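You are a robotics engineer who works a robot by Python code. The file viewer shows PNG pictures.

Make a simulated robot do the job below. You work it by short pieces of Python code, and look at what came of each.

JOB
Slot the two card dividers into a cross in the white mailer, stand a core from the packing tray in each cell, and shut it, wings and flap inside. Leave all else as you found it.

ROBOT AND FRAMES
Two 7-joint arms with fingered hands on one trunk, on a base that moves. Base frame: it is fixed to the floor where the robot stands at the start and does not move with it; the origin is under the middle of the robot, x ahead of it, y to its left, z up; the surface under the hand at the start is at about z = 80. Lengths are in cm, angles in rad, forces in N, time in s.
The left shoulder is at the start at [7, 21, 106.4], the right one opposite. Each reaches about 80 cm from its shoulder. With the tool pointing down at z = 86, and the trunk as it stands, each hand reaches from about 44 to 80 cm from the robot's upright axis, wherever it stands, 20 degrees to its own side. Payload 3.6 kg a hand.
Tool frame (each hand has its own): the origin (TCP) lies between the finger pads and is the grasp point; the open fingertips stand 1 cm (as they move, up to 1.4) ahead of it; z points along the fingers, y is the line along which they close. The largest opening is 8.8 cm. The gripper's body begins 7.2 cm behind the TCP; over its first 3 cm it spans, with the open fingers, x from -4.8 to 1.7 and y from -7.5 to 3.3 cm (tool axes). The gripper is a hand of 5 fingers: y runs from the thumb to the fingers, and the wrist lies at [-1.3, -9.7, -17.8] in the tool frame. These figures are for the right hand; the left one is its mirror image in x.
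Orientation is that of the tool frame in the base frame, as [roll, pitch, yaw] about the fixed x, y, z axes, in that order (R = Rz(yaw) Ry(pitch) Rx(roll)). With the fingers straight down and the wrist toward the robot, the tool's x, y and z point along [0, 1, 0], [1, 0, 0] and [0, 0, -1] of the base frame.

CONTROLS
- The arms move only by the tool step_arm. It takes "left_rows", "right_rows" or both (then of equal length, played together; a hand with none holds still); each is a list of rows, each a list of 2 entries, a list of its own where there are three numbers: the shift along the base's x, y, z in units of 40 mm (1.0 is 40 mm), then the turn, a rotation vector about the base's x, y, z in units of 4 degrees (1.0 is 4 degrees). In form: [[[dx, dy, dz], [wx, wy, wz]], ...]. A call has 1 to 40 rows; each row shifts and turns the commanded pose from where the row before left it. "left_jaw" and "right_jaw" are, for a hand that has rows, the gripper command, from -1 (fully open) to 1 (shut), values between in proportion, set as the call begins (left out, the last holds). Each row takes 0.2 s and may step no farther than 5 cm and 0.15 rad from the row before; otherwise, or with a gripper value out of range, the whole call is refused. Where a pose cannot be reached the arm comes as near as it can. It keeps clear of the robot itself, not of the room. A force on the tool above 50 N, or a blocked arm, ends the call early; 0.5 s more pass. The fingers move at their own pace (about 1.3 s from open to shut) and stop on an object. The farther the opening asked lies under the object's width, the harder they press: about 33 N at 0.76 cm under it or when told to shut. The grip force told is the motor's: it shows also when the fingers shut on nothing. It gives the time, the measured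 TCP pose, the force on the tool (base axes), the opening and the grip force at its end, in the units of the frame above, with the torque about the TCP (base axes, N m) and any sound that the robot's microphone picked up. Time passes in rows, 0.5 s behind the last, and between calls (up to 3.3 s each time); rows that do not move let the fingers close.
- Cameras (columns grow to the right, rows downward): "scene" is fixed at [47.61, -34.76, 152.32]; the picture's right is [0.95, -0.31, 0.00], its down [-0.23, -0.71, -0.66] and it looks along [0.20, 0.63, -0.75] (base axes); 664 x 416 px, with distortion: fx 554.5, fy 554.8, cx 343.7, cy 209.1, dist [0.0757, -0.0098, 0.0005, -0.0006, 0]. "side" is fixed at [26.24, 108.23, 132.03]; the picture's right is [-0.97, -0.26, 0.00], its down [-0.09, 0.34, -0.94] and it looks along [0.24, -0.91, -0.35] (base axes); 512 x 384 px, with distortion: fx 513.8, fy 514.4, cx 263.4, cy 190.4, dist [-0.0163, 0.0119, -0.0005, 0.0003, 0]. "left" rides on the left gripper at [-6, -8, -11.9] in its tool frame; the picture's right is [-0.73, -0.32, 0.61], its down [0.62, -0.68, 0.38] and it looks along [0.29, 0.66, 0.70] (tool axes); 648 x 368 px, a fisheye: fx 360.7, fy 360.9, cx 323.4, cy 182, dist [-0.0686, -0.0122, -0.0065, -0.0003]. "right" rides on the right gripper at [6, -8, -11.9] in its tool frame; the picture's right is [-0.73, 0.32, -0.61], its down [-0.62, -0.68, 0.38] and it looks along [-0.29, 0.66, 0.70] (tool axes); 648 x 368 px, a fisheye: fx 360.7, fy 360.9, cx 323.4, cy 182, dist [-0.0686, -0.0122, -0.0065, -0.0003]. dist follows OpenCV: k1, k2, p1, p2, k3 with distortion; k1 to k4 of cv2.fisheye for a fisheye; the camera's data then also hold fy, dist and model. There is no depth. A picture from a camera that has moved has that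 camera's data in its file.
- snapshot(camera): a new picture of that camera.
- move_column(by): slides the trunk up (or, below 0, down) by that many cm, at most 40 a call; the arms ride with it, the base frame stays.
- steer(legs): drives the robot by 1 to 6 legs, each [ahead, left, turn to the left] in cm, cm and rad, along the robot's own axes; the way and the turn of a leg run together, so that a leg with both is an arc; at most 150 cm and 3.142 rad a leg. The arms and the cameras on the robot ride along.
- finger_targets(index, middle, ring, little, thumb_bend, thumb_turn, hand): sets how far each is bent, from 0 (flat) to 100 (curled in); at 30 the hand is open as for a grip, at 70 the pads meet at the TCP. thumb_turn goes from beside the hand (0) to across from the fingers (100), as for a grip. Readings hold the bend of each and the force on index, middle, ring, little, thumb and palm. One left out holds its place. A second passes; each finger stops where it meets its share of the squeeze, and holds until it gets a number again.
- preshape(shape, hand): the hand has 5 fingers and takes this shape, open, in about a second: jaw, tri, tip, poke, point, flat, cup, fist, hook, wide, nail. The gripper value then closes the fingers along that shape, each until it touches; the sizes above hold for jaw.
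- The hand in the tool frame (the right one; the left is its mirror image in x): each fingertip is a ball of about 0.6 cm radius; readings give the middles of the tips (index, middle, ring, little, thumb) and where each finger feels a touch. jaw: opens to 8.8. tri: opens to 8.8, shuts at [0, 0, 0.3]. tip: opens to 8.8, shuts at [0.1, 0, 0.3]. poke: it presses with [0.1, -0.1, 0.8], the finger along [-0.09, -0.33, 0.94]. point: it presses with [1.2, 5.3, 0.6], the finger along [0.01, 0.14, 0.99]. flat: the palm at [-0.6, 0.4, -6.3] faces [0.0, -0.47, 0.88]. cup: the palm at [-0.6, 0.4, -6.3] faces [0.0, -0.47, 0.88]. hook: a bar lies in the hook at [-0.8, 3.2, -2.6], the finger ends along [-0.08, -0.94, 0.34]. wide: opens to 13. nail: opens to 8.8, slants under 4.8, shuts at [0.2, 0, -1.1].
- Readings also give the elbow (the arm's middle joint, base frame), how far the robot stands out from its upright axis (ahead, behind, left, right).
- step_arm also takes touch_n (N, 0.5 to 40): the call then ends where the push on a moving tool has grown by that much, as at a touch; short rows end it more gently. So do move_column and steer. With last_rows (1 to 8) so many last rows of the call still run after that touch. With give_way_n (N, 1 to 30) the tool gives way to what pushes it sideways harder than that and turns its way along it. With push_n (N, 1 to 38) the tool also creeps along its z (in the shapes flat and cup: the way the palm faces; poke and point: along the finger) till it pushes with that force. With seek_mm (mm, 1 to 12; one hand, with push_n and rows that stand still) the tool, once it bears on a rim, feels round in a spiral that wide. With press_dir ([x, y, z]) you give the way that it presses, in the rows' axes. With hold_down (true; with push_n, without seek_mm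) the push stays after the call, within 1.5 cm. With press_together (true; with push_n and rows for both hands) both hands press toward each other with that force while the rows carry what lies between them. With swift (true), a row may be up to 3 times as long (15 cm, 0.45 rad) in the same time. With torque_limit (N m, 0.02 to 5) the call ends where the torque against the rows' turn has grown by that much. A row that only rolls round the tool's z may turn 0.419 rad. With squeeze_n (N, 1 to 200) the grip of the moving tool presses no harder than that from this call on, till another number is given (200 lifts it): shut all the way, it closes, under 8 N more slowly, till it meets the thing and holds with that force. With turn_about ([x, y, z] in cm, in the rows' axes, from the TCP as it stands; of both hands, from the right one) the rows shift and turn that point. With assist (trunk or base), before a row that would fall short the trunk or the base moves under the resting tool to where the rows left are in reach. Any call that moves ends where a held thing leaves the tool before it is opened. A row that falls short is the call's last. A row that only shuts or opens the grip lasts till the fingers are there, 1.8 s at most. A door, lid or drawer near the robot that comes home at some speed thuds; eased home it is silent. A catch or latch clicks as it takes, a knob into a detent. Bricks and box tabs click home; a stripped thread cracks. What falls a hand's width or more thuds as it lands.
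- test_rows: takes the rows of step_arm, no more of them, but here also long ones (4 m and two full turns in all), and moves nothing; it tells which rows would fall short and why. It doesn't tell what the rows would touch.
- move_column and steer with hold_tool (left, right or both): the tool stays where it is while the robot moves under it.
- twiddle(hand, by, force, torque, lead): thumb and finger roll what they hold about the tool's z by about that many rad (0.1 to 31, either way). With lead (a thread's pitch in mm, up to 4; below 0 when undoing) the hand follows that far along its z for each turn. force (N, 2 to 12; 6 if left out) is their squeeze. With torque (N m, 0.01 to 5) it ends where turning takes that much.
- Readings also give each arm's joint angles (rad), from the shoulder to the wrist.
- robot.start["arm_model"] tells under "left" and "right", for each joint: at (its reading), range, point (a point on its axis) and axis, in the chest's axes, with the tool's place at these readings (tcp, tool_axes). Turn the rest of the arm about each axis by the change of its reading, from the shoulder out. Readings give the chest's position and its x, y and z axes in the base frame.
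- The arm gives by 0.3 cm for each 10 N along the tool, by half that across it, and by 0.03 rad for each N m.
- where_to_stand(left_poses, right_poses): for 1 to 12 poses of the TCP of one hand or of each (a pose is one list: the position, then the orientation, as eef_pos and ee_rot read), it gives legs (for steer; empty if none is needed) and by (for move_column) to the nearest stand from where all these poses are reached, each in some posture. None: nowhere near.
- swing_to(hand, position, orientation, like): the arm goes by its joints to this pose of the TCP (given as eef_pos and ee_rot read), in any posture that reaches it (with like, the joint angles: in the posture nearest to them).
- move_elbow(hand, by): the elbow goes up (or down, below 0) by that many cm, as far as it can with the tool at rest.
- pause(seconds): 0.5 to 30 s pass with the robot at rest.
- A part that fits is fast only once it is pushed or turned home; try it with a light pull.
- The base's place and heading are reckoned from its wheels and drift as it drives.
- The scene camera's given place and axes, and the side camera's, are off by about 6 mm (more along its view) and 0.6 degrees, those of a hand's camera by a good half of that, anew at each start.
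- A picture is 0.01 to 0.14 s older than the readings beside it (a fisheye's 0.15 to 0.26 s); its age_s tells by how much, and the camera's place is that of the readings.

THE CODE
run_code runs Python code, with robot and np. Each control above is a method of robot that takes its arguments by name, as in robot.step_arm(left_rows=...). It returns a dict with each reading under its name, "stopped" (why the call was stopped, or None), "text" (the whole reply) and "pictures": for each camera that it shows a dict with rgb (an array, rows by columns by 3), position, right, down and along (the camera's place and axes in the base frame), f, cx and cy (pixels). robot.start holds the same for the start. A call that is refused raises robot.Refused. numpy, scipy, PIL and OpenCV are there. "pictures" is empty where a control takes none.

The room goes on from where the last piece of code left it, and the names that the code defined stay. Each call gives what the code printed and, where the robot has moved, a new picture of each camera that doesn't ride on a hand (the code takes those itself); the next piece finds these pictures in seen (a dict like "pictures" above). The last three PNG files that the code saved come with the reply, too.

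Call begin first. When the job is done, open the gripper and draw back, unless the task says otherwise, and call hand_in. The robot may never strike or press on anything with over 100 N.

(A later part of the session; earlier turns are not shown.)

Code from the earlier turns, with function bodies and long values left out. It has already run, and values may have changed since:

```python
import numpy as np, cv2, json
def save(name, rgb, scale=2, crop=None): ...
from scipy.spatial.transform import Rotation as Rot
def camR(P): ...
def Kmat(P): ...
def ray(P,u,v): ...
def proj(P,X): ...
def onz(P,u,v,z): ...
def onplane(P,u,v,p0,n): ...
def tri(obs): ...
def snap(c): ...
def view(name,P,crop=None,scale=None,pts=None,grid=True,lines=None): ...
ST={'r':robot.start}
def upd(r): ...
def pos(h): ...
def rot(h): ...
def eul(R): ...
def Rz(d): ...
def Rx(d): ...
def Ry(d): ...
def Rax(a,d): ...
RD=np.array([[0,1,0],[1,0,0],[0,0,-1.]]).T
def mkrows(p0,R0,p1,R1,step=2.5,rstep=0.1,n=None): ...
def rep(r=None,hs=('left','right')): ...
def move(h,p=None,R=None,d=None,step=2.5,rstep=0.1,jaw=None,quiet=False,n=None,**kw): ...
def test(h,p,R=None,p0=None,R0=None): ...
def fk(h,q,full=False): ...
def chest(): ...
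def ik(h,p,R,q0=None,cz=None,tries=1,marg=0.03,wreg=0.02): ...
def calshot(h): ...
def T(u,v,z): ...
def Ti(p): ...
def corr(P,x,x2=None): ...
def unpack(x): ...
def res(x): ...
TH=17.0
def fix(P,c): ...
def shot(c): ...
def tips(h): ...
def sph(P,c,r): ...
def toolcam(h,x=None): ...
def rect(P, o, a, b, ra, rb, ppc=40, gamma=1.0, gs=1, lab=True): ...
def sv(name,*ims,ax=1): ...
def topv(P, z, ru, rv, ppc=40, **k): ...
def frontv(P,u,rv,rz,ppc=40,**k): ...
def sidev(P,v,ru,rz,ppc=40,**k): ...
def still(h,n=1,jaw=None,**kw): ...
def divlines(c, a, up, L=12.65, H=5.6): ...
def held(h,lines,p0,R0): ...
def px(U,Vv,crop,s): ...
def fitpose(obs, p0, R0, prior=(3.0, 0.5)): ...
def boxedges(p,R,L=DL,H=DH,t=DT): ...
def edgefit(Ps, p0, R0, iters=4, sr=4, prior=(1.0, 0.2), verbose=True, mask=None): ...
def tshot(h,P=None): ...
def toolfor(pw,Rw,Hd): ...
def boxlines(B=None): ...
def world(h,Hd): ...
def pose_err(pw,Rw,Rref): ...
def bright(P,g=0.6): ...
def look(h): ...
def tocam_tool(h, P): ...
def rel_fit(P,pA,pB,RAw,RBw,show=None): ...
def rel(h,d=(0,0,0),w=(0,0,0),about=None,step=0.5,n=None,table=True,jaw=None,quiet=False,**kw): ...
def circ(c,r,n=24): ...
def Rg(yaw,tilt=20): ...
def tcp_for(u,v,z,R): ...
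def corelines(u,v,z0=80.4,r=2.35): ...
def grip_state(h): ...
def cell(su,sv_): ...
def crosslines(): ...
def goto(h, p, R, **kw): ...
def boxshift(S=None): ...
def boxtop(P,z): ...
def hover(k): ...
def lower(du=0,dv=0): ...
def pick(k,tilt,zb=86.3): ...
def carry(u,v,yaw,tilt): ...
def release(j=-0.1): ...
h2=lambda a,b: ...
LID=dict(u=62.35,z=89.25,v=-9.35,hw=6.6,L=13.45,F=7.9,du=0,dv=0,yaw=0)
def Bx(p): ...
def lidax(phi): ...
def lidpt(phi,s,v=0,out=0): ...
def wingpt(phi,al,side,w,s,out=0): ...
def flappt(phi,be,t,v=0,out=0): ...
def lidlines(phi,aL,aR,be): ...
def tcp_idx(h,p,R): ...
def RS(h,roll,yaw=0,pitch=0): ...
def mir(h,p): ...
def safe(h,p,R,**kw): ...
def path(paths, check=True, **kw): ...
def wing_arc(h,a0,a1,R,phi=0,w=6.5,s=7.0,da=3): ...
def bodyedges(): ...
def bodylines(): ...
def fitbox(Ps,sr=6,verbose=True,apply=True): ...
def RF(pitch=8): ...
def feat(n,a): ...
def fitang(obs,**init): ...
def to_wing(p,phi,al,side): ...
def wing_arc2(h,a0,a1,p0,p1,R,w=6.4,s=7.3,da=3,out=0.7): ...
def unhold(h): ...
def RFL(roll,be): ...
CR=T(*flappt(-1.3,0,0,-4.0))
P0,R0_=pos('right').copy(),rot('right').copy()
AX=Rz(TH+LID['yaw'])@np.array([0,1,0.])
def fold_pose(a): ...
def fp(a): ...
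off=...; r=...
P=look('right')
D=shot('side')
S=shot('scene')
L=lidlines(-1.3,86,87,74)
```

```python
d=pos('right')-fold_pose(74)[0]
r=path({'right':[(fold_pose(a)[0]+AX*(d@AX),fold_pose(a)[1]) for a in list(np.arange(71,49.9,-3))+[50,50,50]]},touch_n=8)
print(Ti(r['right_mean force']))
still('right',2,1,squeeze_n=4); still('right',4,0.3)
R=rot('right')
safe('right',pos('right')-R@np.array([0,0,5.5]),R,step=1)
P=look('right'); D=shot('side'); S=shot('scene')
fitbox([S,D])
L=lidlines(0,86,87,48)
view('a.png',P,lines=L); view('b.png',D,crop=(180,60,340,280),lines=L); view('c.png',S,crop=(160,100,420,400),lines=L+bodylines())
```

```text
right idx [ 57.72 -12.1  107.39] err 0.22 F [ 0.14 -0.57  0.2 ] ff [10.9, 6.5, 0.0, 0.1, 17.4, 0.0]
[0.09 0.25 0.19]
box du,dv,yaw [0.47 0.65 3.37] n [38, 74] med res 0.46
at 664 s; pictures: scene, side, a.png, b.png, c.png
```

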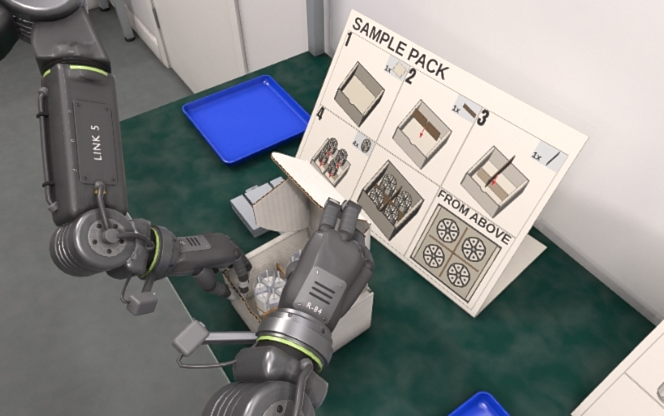

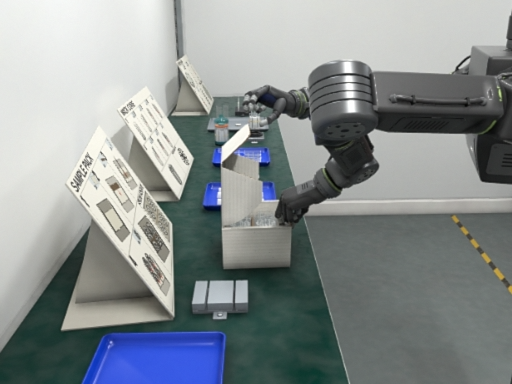

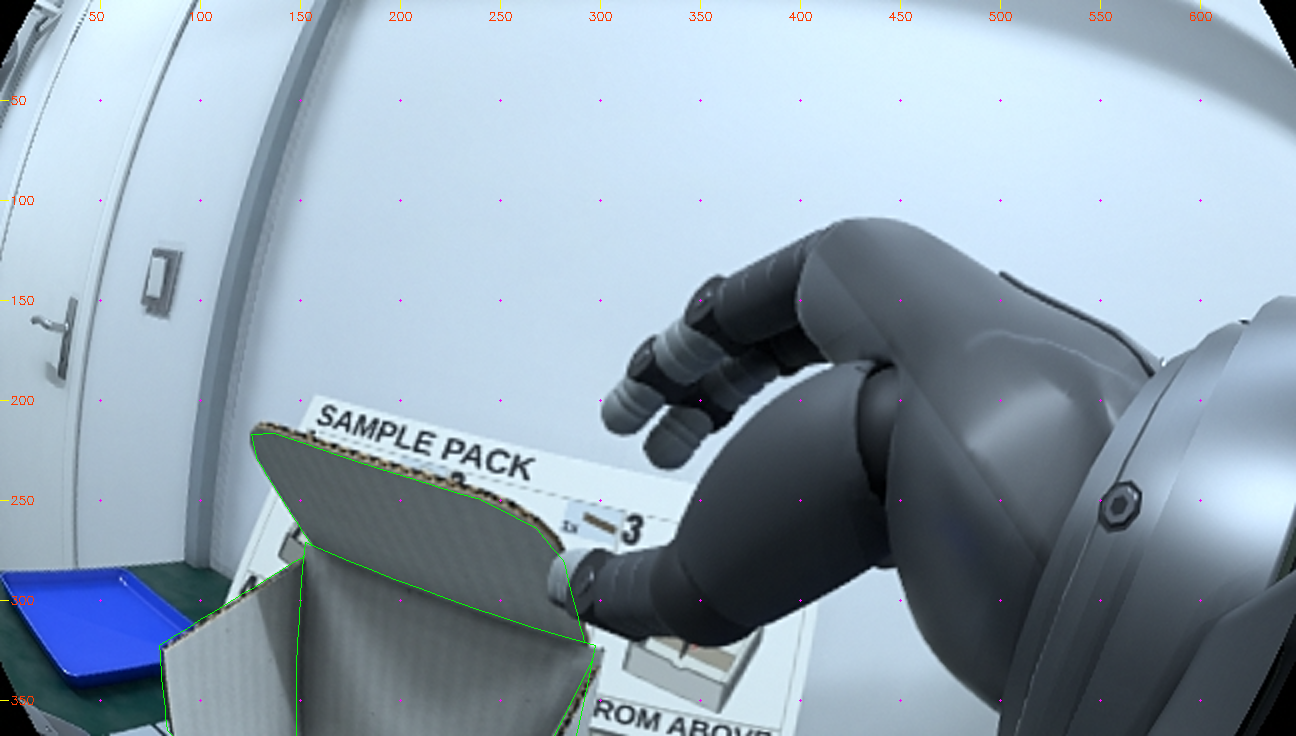

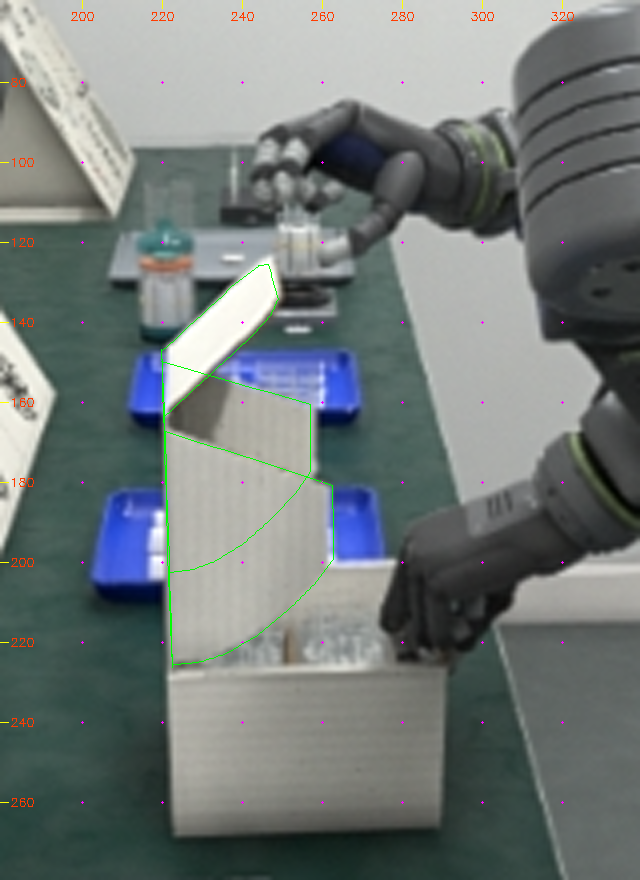

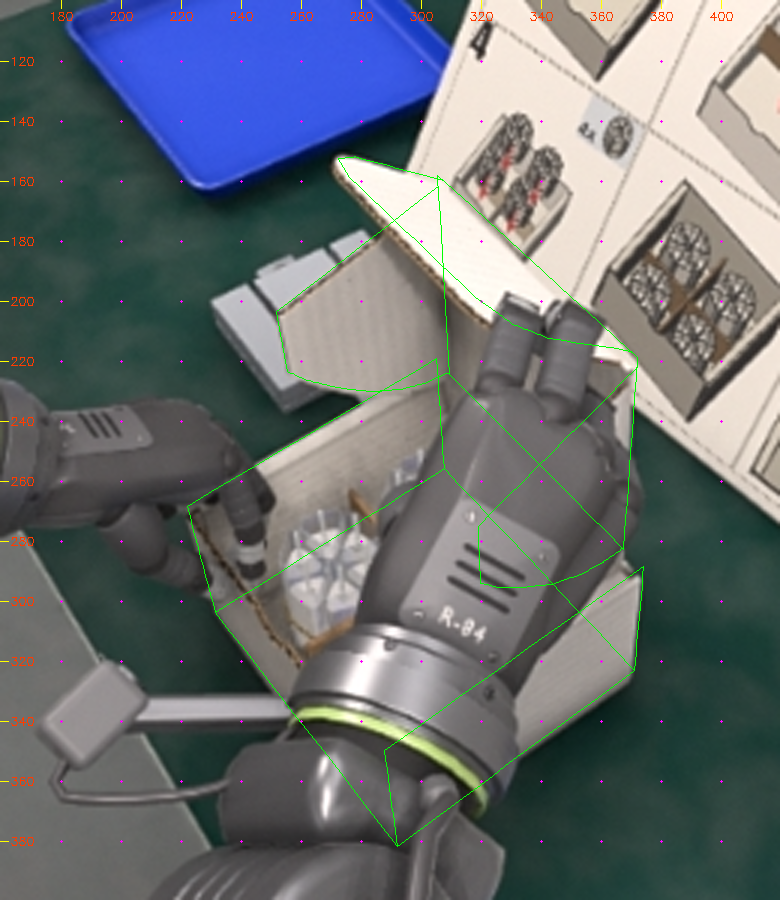

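```python
rel('right',(0,-1,3),step=1.5,quiet=True)
upd(robot.preshape(shape='tip',hand='right')); still('right',1,-1)
RP=Rz(TH+15)@Rx(25)@RD
def fl_pt(be,phi=0,t0=6.7,v=1.0,out=0.68): return flappt(phi,be,t0-0.6*np.radians(max(be-47,0)),v,out)
q=None
for be in (47,70,90,110,135):
    e,q,el,c=ik('right',tcp_idx('right',fl_pt(be),RP),RP,q); print(be,fl_pt(be),'e %.2f'%e,q.round(2))
p=fl_pt(47)+np.array([0.7,0,1.8])
safe('right',tcp_idx('right',p+np.array([-1,-4,2.5]),RP),RP,step=1.5)
safe('right',tcp_idx('right',p,RP),RP,step=1.2)
print(Ti(tips('right')))
P=look('right'); D=shot('side'); S=shot('scene')
L=lidlines(0,86,87,47)
view('a.png',P,lines=L); view('b.png',D,crop=(180,60,340,280),lines=L)
```

```text
47 [ 58.32  -7.55 107.77] e 0.00 [ 1.71  0.41 -1.55  1.56  1.62 -0.89  0.78]
70 [ 56.92  -7.63 105.55] e 0.00 [ 1.67  0.45 -1.56  1.65  1.54 -0.87  0.84]
90 [ 56.51  -7.66 103.38] e 0.00 [ 1.61  0.46 -1.55  1.68  1.48 -0.85  0.86]
110 [ 56.85  -7.64 101.27] e 0.00 [ 1.56  0.45 -1.54  1.67  1.43 -0.84  0.85]
135 [58.19 -7.56 99.09] e 0.00 [ 1.49  0.42 -1.52  1.6   1.4  -0.83  0.8 ]
[[ 59.15  -7.39 109.69]
 [ 54.64 -11.01 113.17]
 [ 54.83 -12.59 113.26]
 [ 54.97 -13.63 113.36]
 [ 49.55 -10.01 109.8 ]]
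at 676 s; pictures: scene, side, a.png, b.png
```

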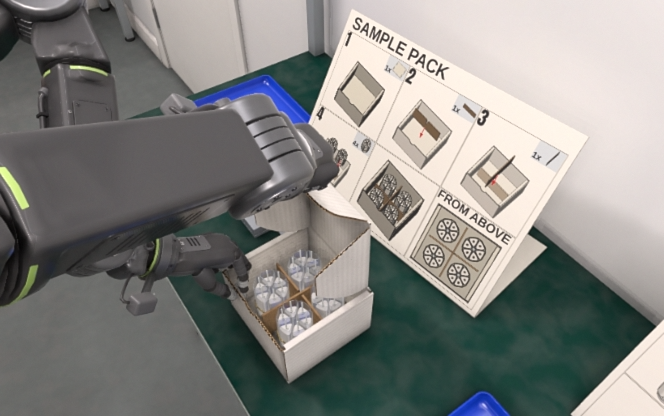

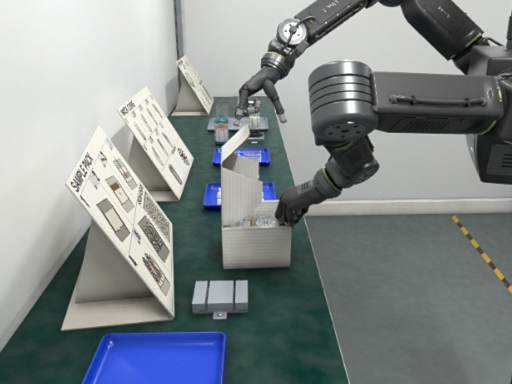

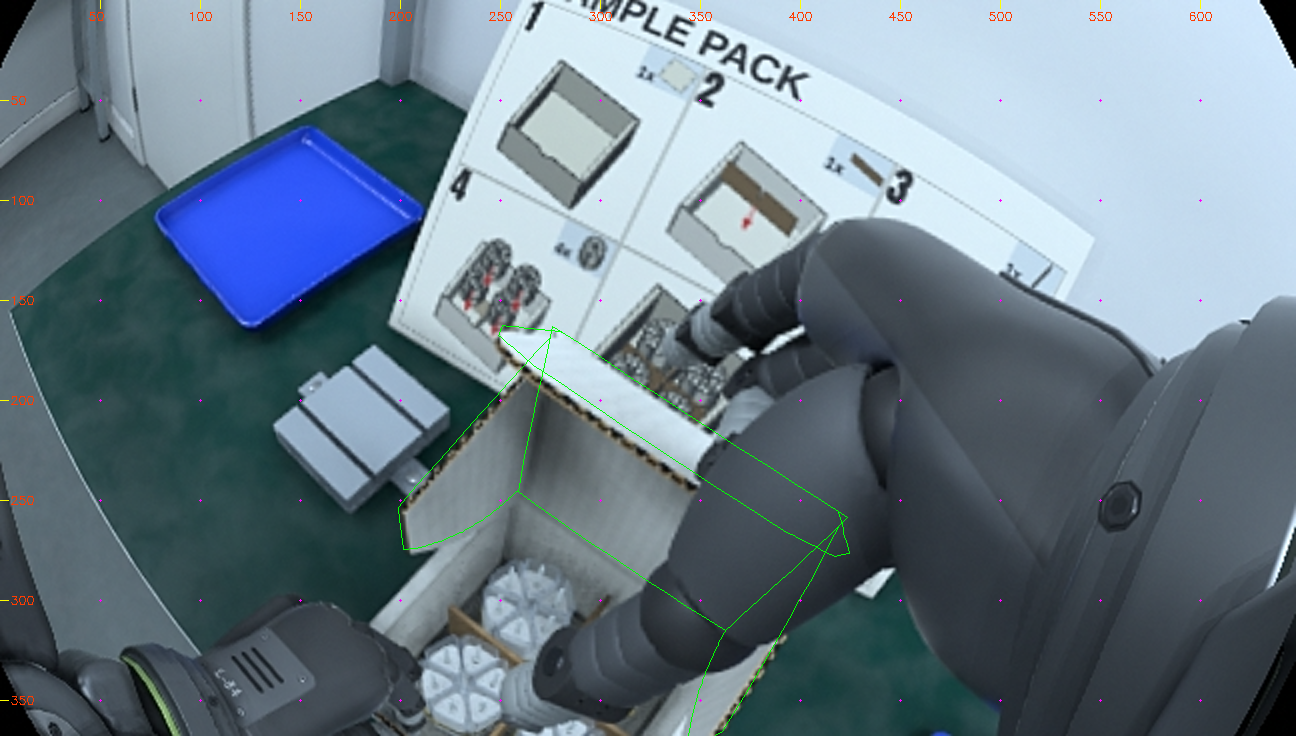

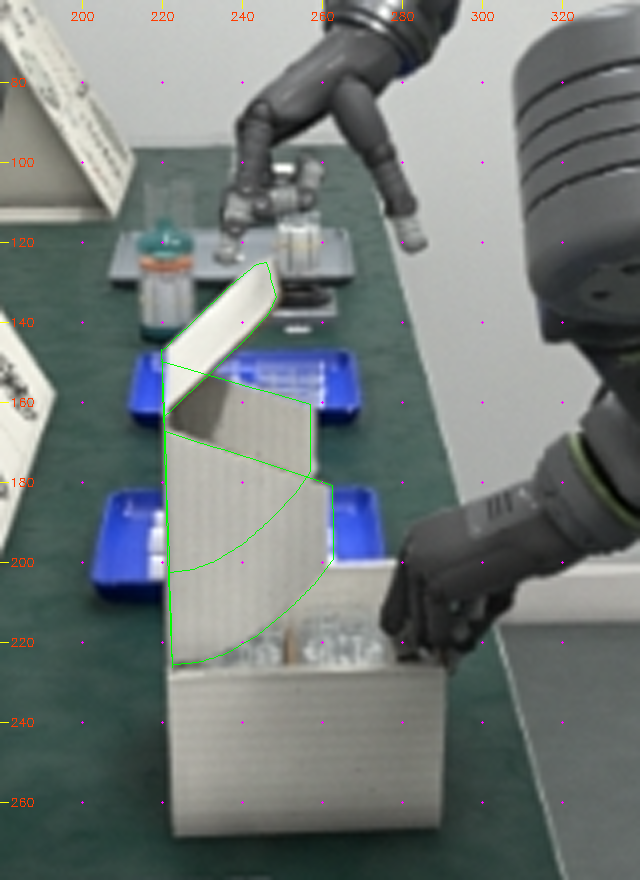

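```python
p=fl_pt(47)
pl=[p+np.array([0.45,0,1.1]),p+np.array([0.2,0,0.5]),p]+[fl_pt(b) for b in np.arange(50,95.1,3)]+[fl_pt(95)]*2
r=path({'right':[(tcp_idx('right',x,RP),RP) for x in pl]},touch_n=7)
print(Ti(r['right_mean force']),r['right_touch'])
P=look('right'); D=shot('side'); S=shot('scene')
L=lidlines(0,86,87,95)
view('a.png',P,lines=L); view('b.png',D,crop=(180,60,340,280),lines=L)
```

```text
right idx [ 55.43  -7.68 102.84] err 0.19 F [-1.2  1.2  1.9] ff [2.8, 0.0, 0.0, 0.0, 0.0, 0.0]
[-0.53  0.89  2.6 ] [[-0.28, 4.37, 0.93], None, None, None, None]
at 687 s; pictures: scene, side, a.png, b.png
```

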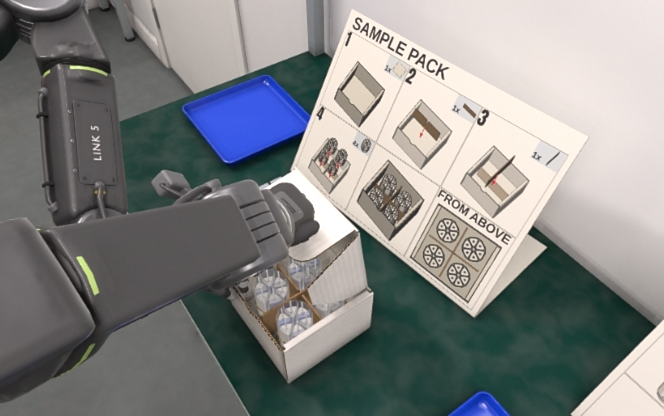

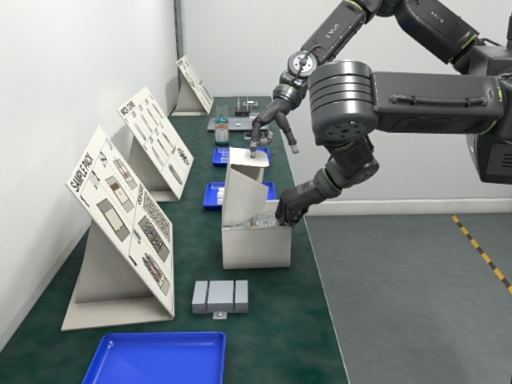

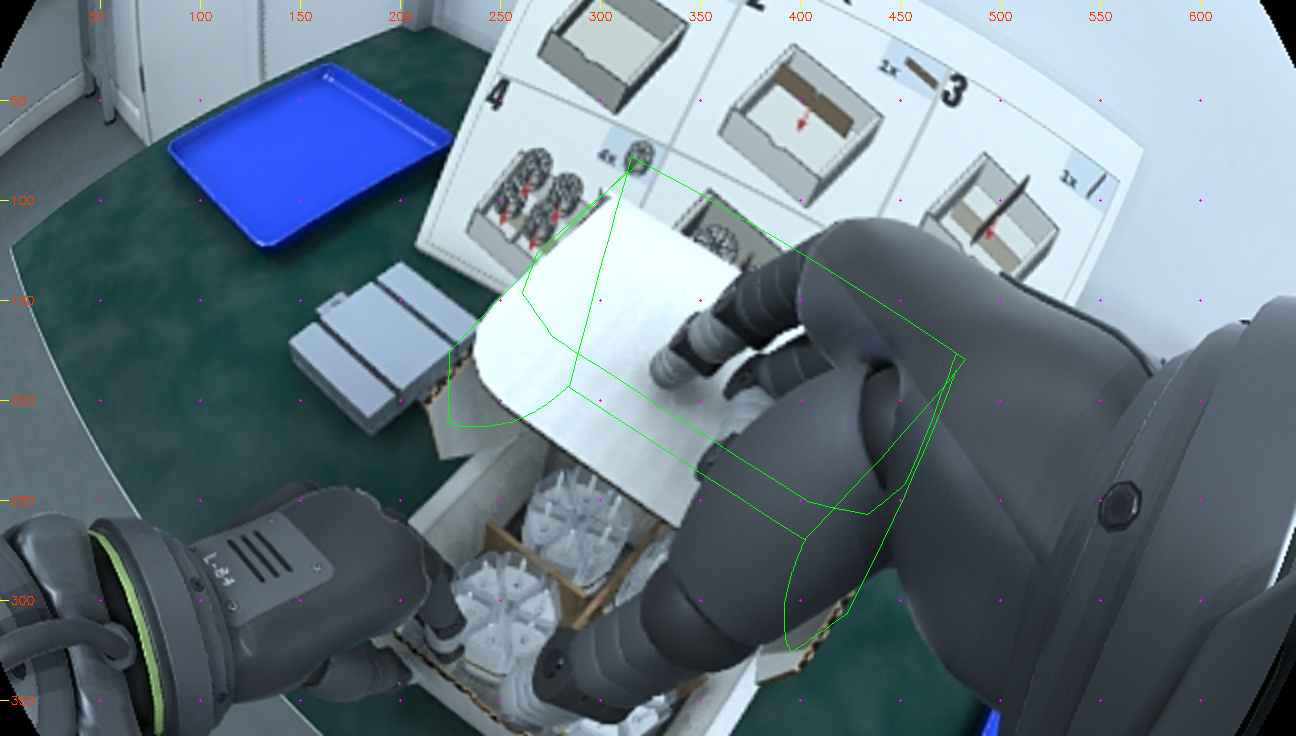

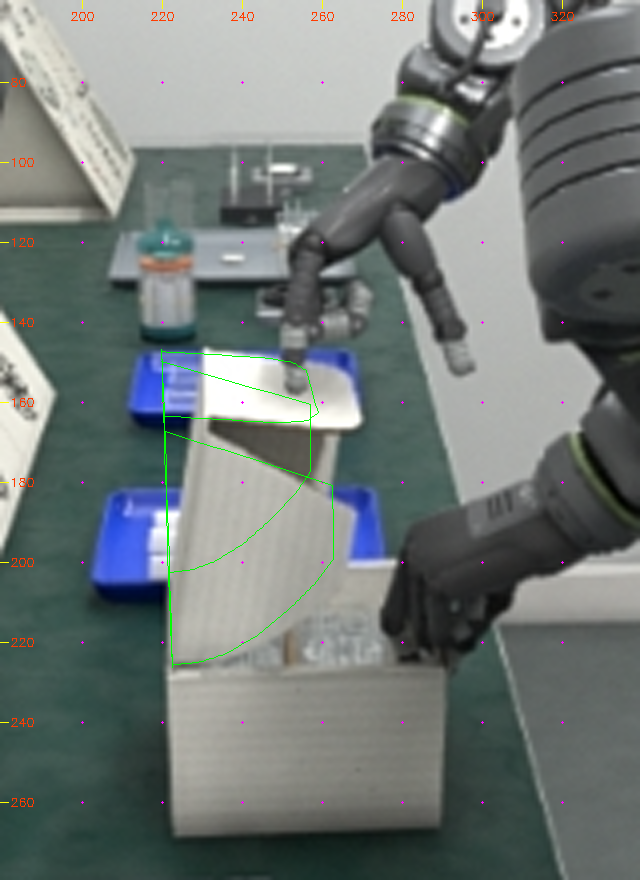

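```python
fitang([(D,'TL',(231,163.5)),(D,'TR',(230.5,147)),(D,'FL',(269.5,164.5)),(D,'LWt',(268.5,187))],phi=9,aL=86,aR=87,be=87)
def goidx(h,p,step=0.35,hold=2,R=None,**kw):
    # shift the hand so that the measured index tip gets to p (table frame)
    d=T(*p)-tips(h)[0]; n=max(1,int(np.ceil(np.linalg.norm(d)/step))); p0=pos(h); R=rot(h) if R is None else R
    r=path({h:[(p0+d*k/n,R) for k in range(1,n+1)]+[(p0+d,R)]*hold},**kw)
    if h+'_mean force' in r: print('mean F',Ti(r[h+'_mean force']))
    return r
tg=flappt(6,112,5.2,1.0,0.68); print(tg)
r=goidx('right',tg,R=RP,touch_n=6)
P=look('right'); D=shot('side'); S=shot('scene')
L=lidlines(6,86,87,112)
view('a.png',P,lines=L); view('b.png',D,crop=(200,120,310,240),lines=L)
```

```text
{'phi': 9.8, 'aL': 92.2, 'aR': 87.0, 'be': 83.8} res 1.7
[ 56.45  -7.66 100.79]
right idx [ 56.43  -7.74 100.72] err 0.10 F [-0.2  -0.67  3.7 ] ff [2.7, 0.0, 0.0, 0.1, 0.0, 0.0]
mean F [-0.95  0.8   2.78]
at 695 s; pictures: scene, side, a.png, b.png
```

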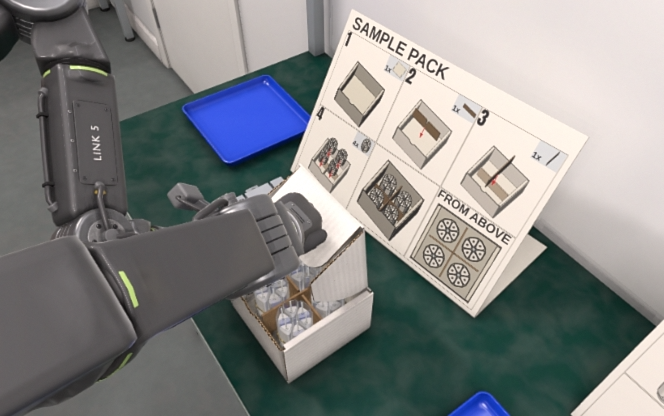

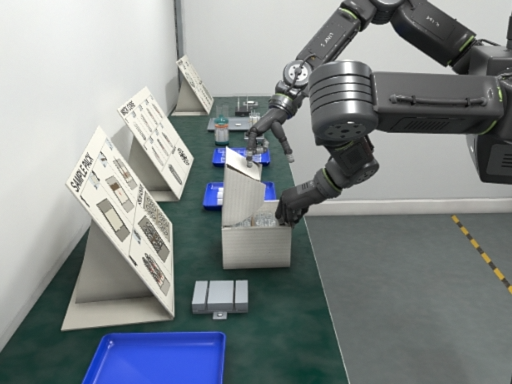

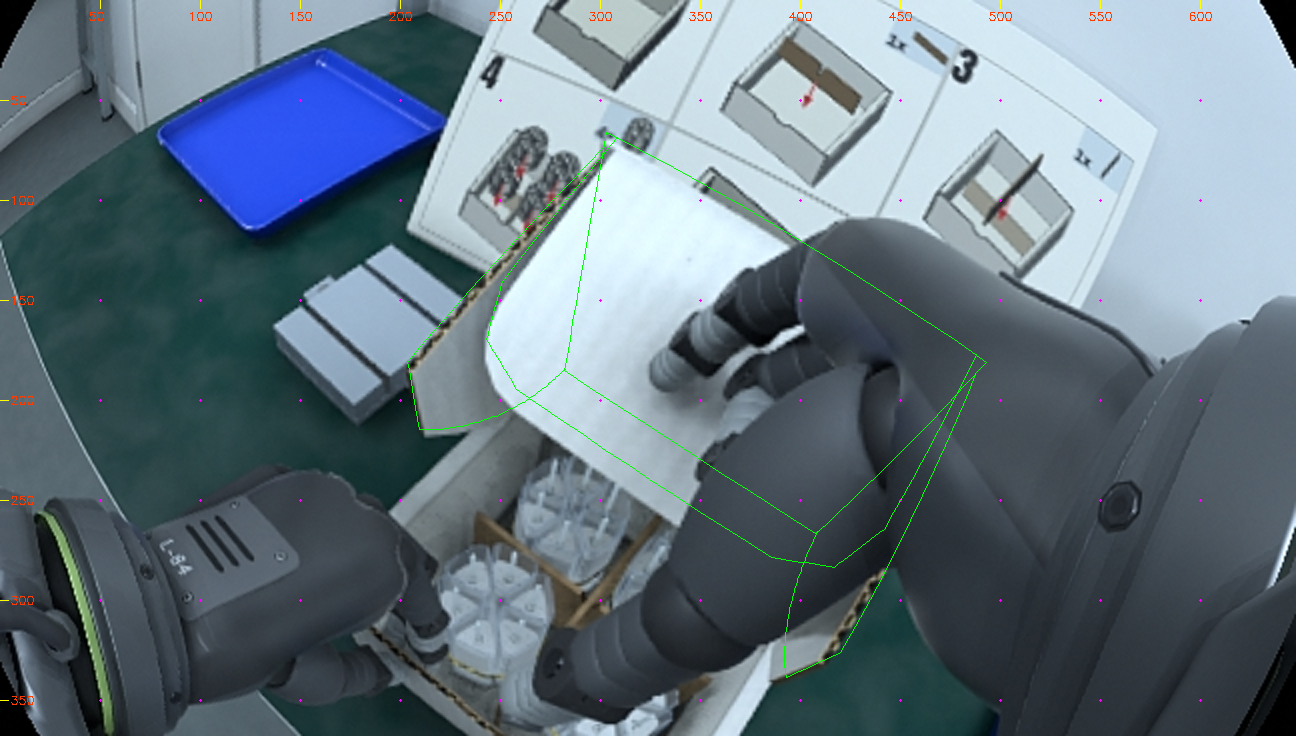

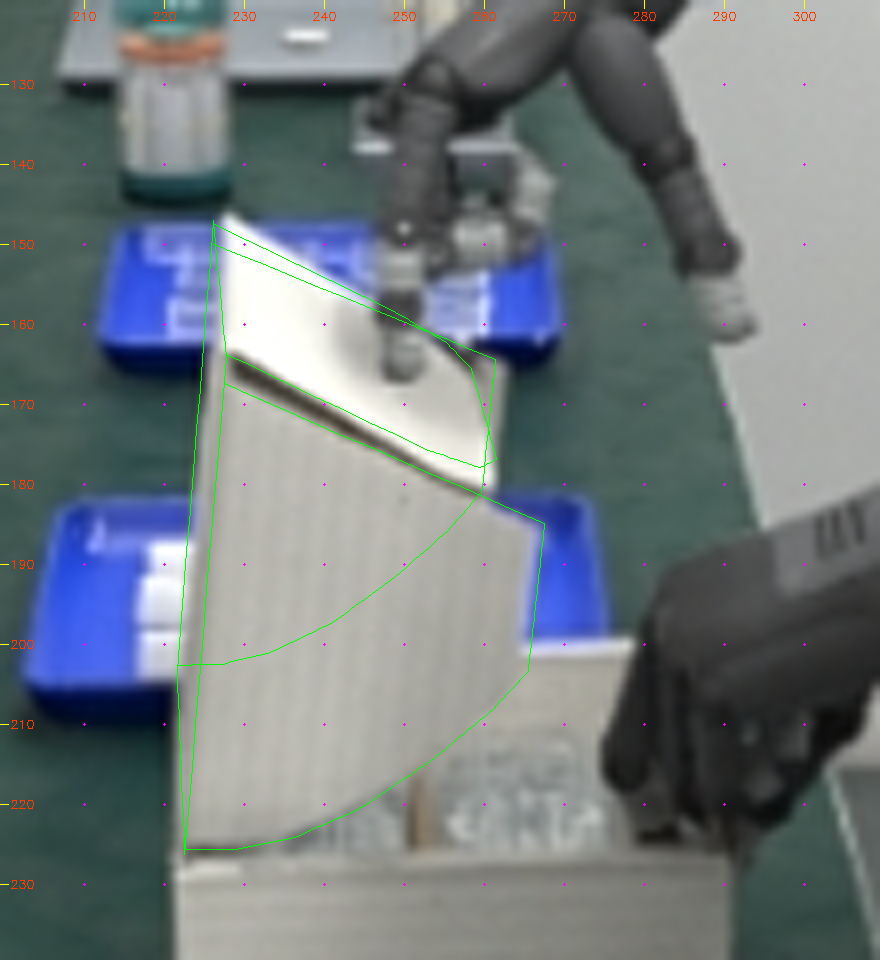

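```python
for b in (120,127):
    r=goidx('right',flappt(6,b,5.1,1.0,0.68),R=RP,touch_n=6)
P1=look('right'); D1=shot('side')
view('a.png',P1,lines=lidlines(6,86,87,127))
for b in (115,103,92):
    r=goidx('right',flappt(5,b,5.2,1.0,0.68),R=RP,step=0.5,hold=0)
rel('right',(0,0,2.5),step=1,quiet=True)
P=look('right'); D=shot('side'); S=shot('scene')
L=lidlines(4,86,87,96)
view('b.png',P,lines=L); view('c.png',D,crop=(200,120,310,240),lines=L)
```

```text
right idx [ 56.85  -7.77 100.23] err 0.09 F [-0.75 -0.4   1.5 ] ff [1.8, 0.0, 0.1, 0.0, 0.0, 0.1]
mean F [-0.68 -0.78  2.23]
right idx [56.99 -7.63 99.69] err 0.06 F [-0.98 -1.16  2.2 ] ff [1.9, 0.0, 0.0, 0.1, 0.0, 0.1]
mean F [-0.69 -0.55  1.97]
right idx [ 57.11  -7.82 100.4 ] err 0.29 F [-0.77  0.23  0.5 ] ff [1.2, 0.1, 0.0, 0.1, 0.0, 0.1]
right idx [ 56.5   -7.36 101.69] err 0.26 F [-0.39 -0.93 -0.3 ] ff [0.3, 0.1, 0.0, 0.0, 0.0, 0.1]
right idx [ 56.9   -7.7  102.57] err 0.28 F [-0.39  0.43  0.5 ] ff [0.0, 0.0, 0.0, 0.0, 0.1, 0.1]
at 714 s; pictures: scene, side, a.png, b.png, c.png
```

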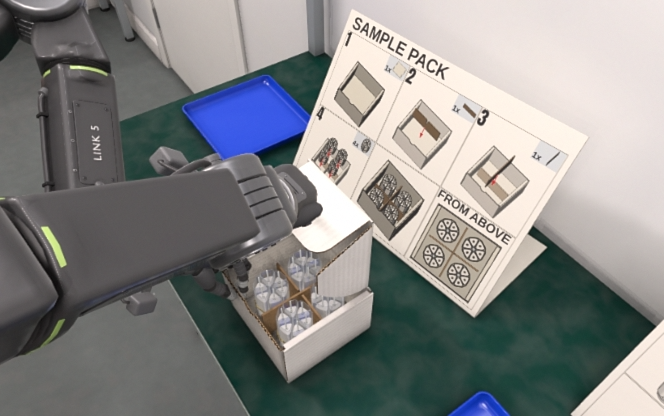

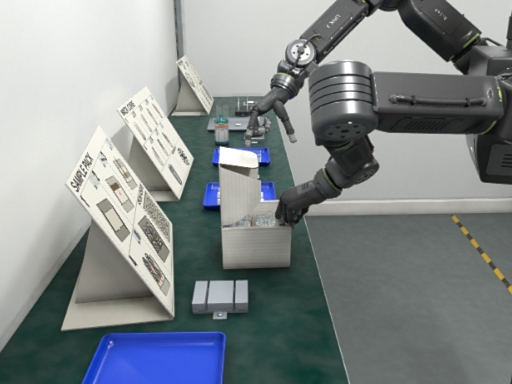

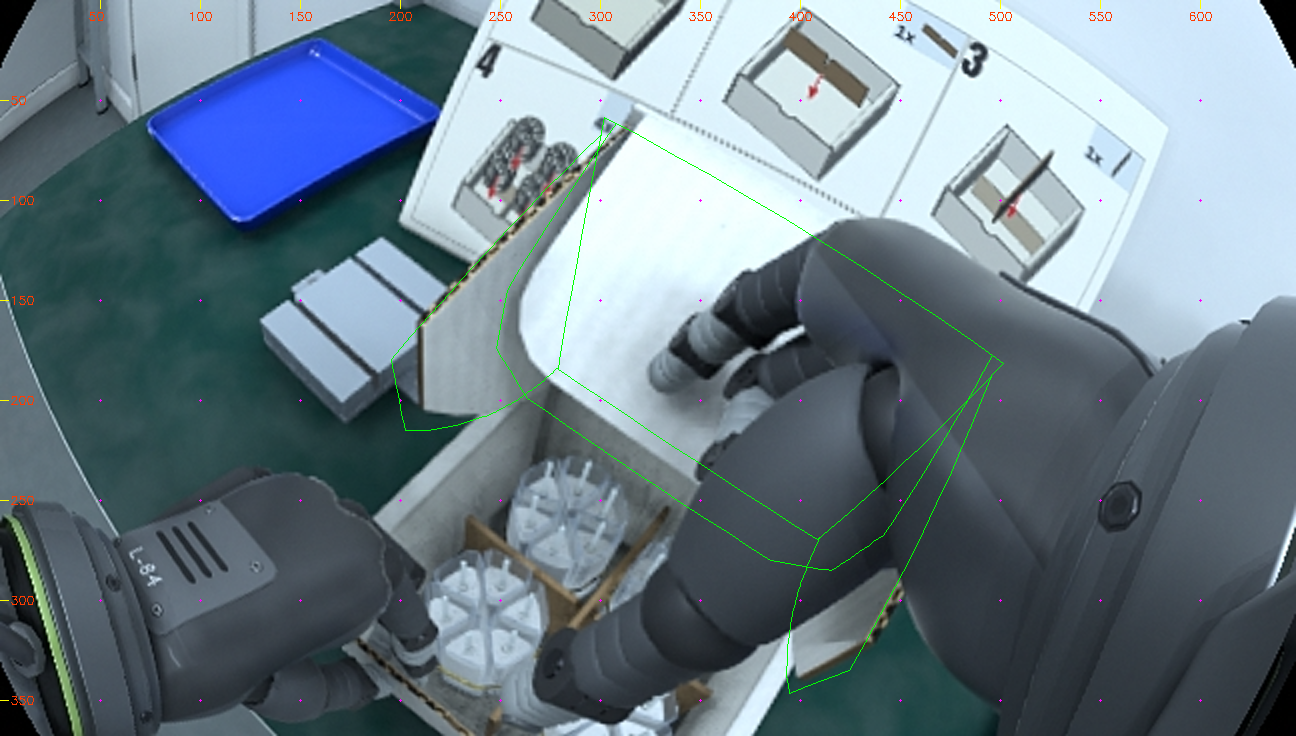

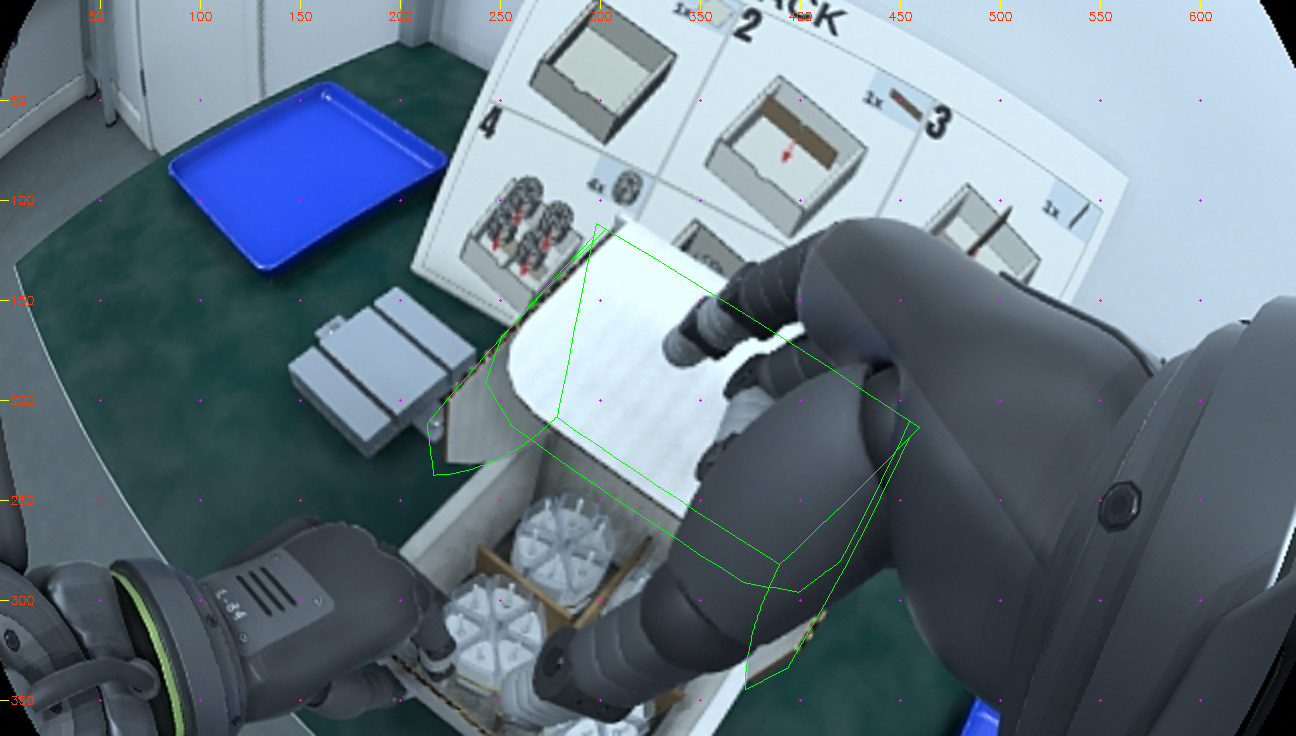

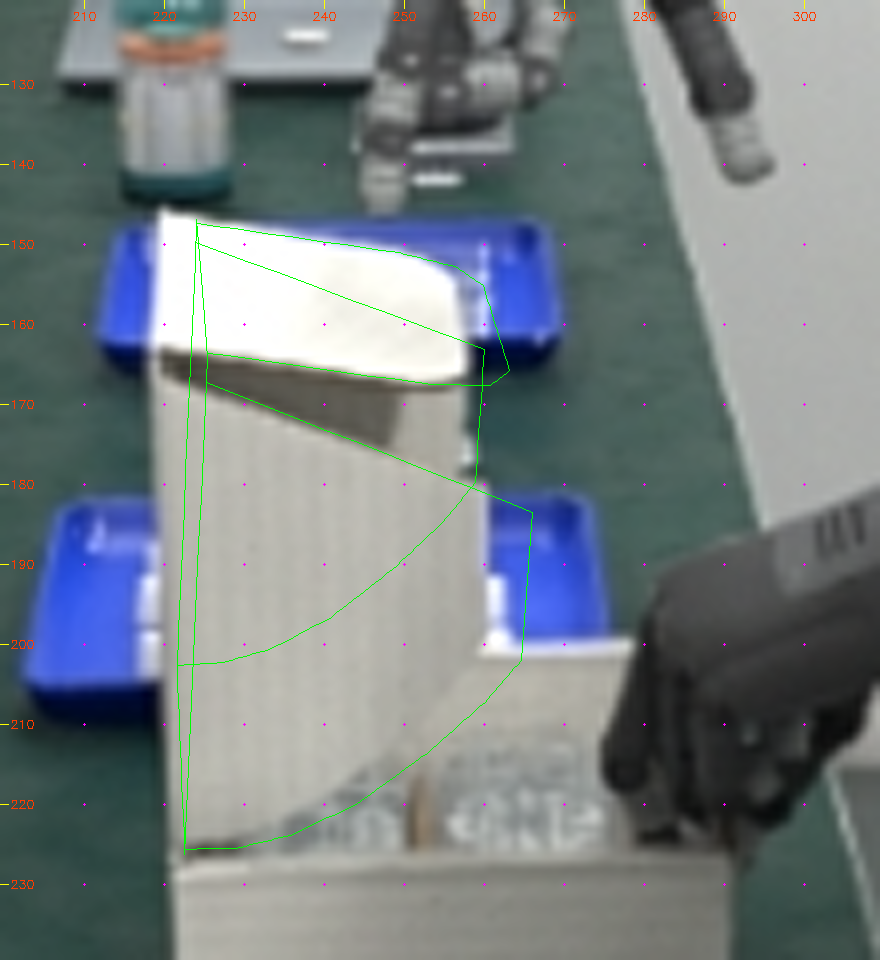

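```python
rel('right',(-2,-4,2),step=1.5,quiet=True)
R=RS('right',60,pitch=-20)
safe('right',T(50,-26,100),R,step=2)
P=look('right'); Q=shot('left'); D=shot('side'); S=shot('scene')
fitbox([S,D])
L=lidlines(-1,86,87,101)
view('a.png',P,lines=L+bodylines()); view('b.png',Q,lines=L+bodylines()); view('c.png',S,crop=(210,140,400,390),lines=L)
```

```text
box du,dv,yaw [0.43 0.66 2.83] n [52, 74] med res 0.60
at 726 s; pictures: scene, side, a.png, b.png, c.png
```

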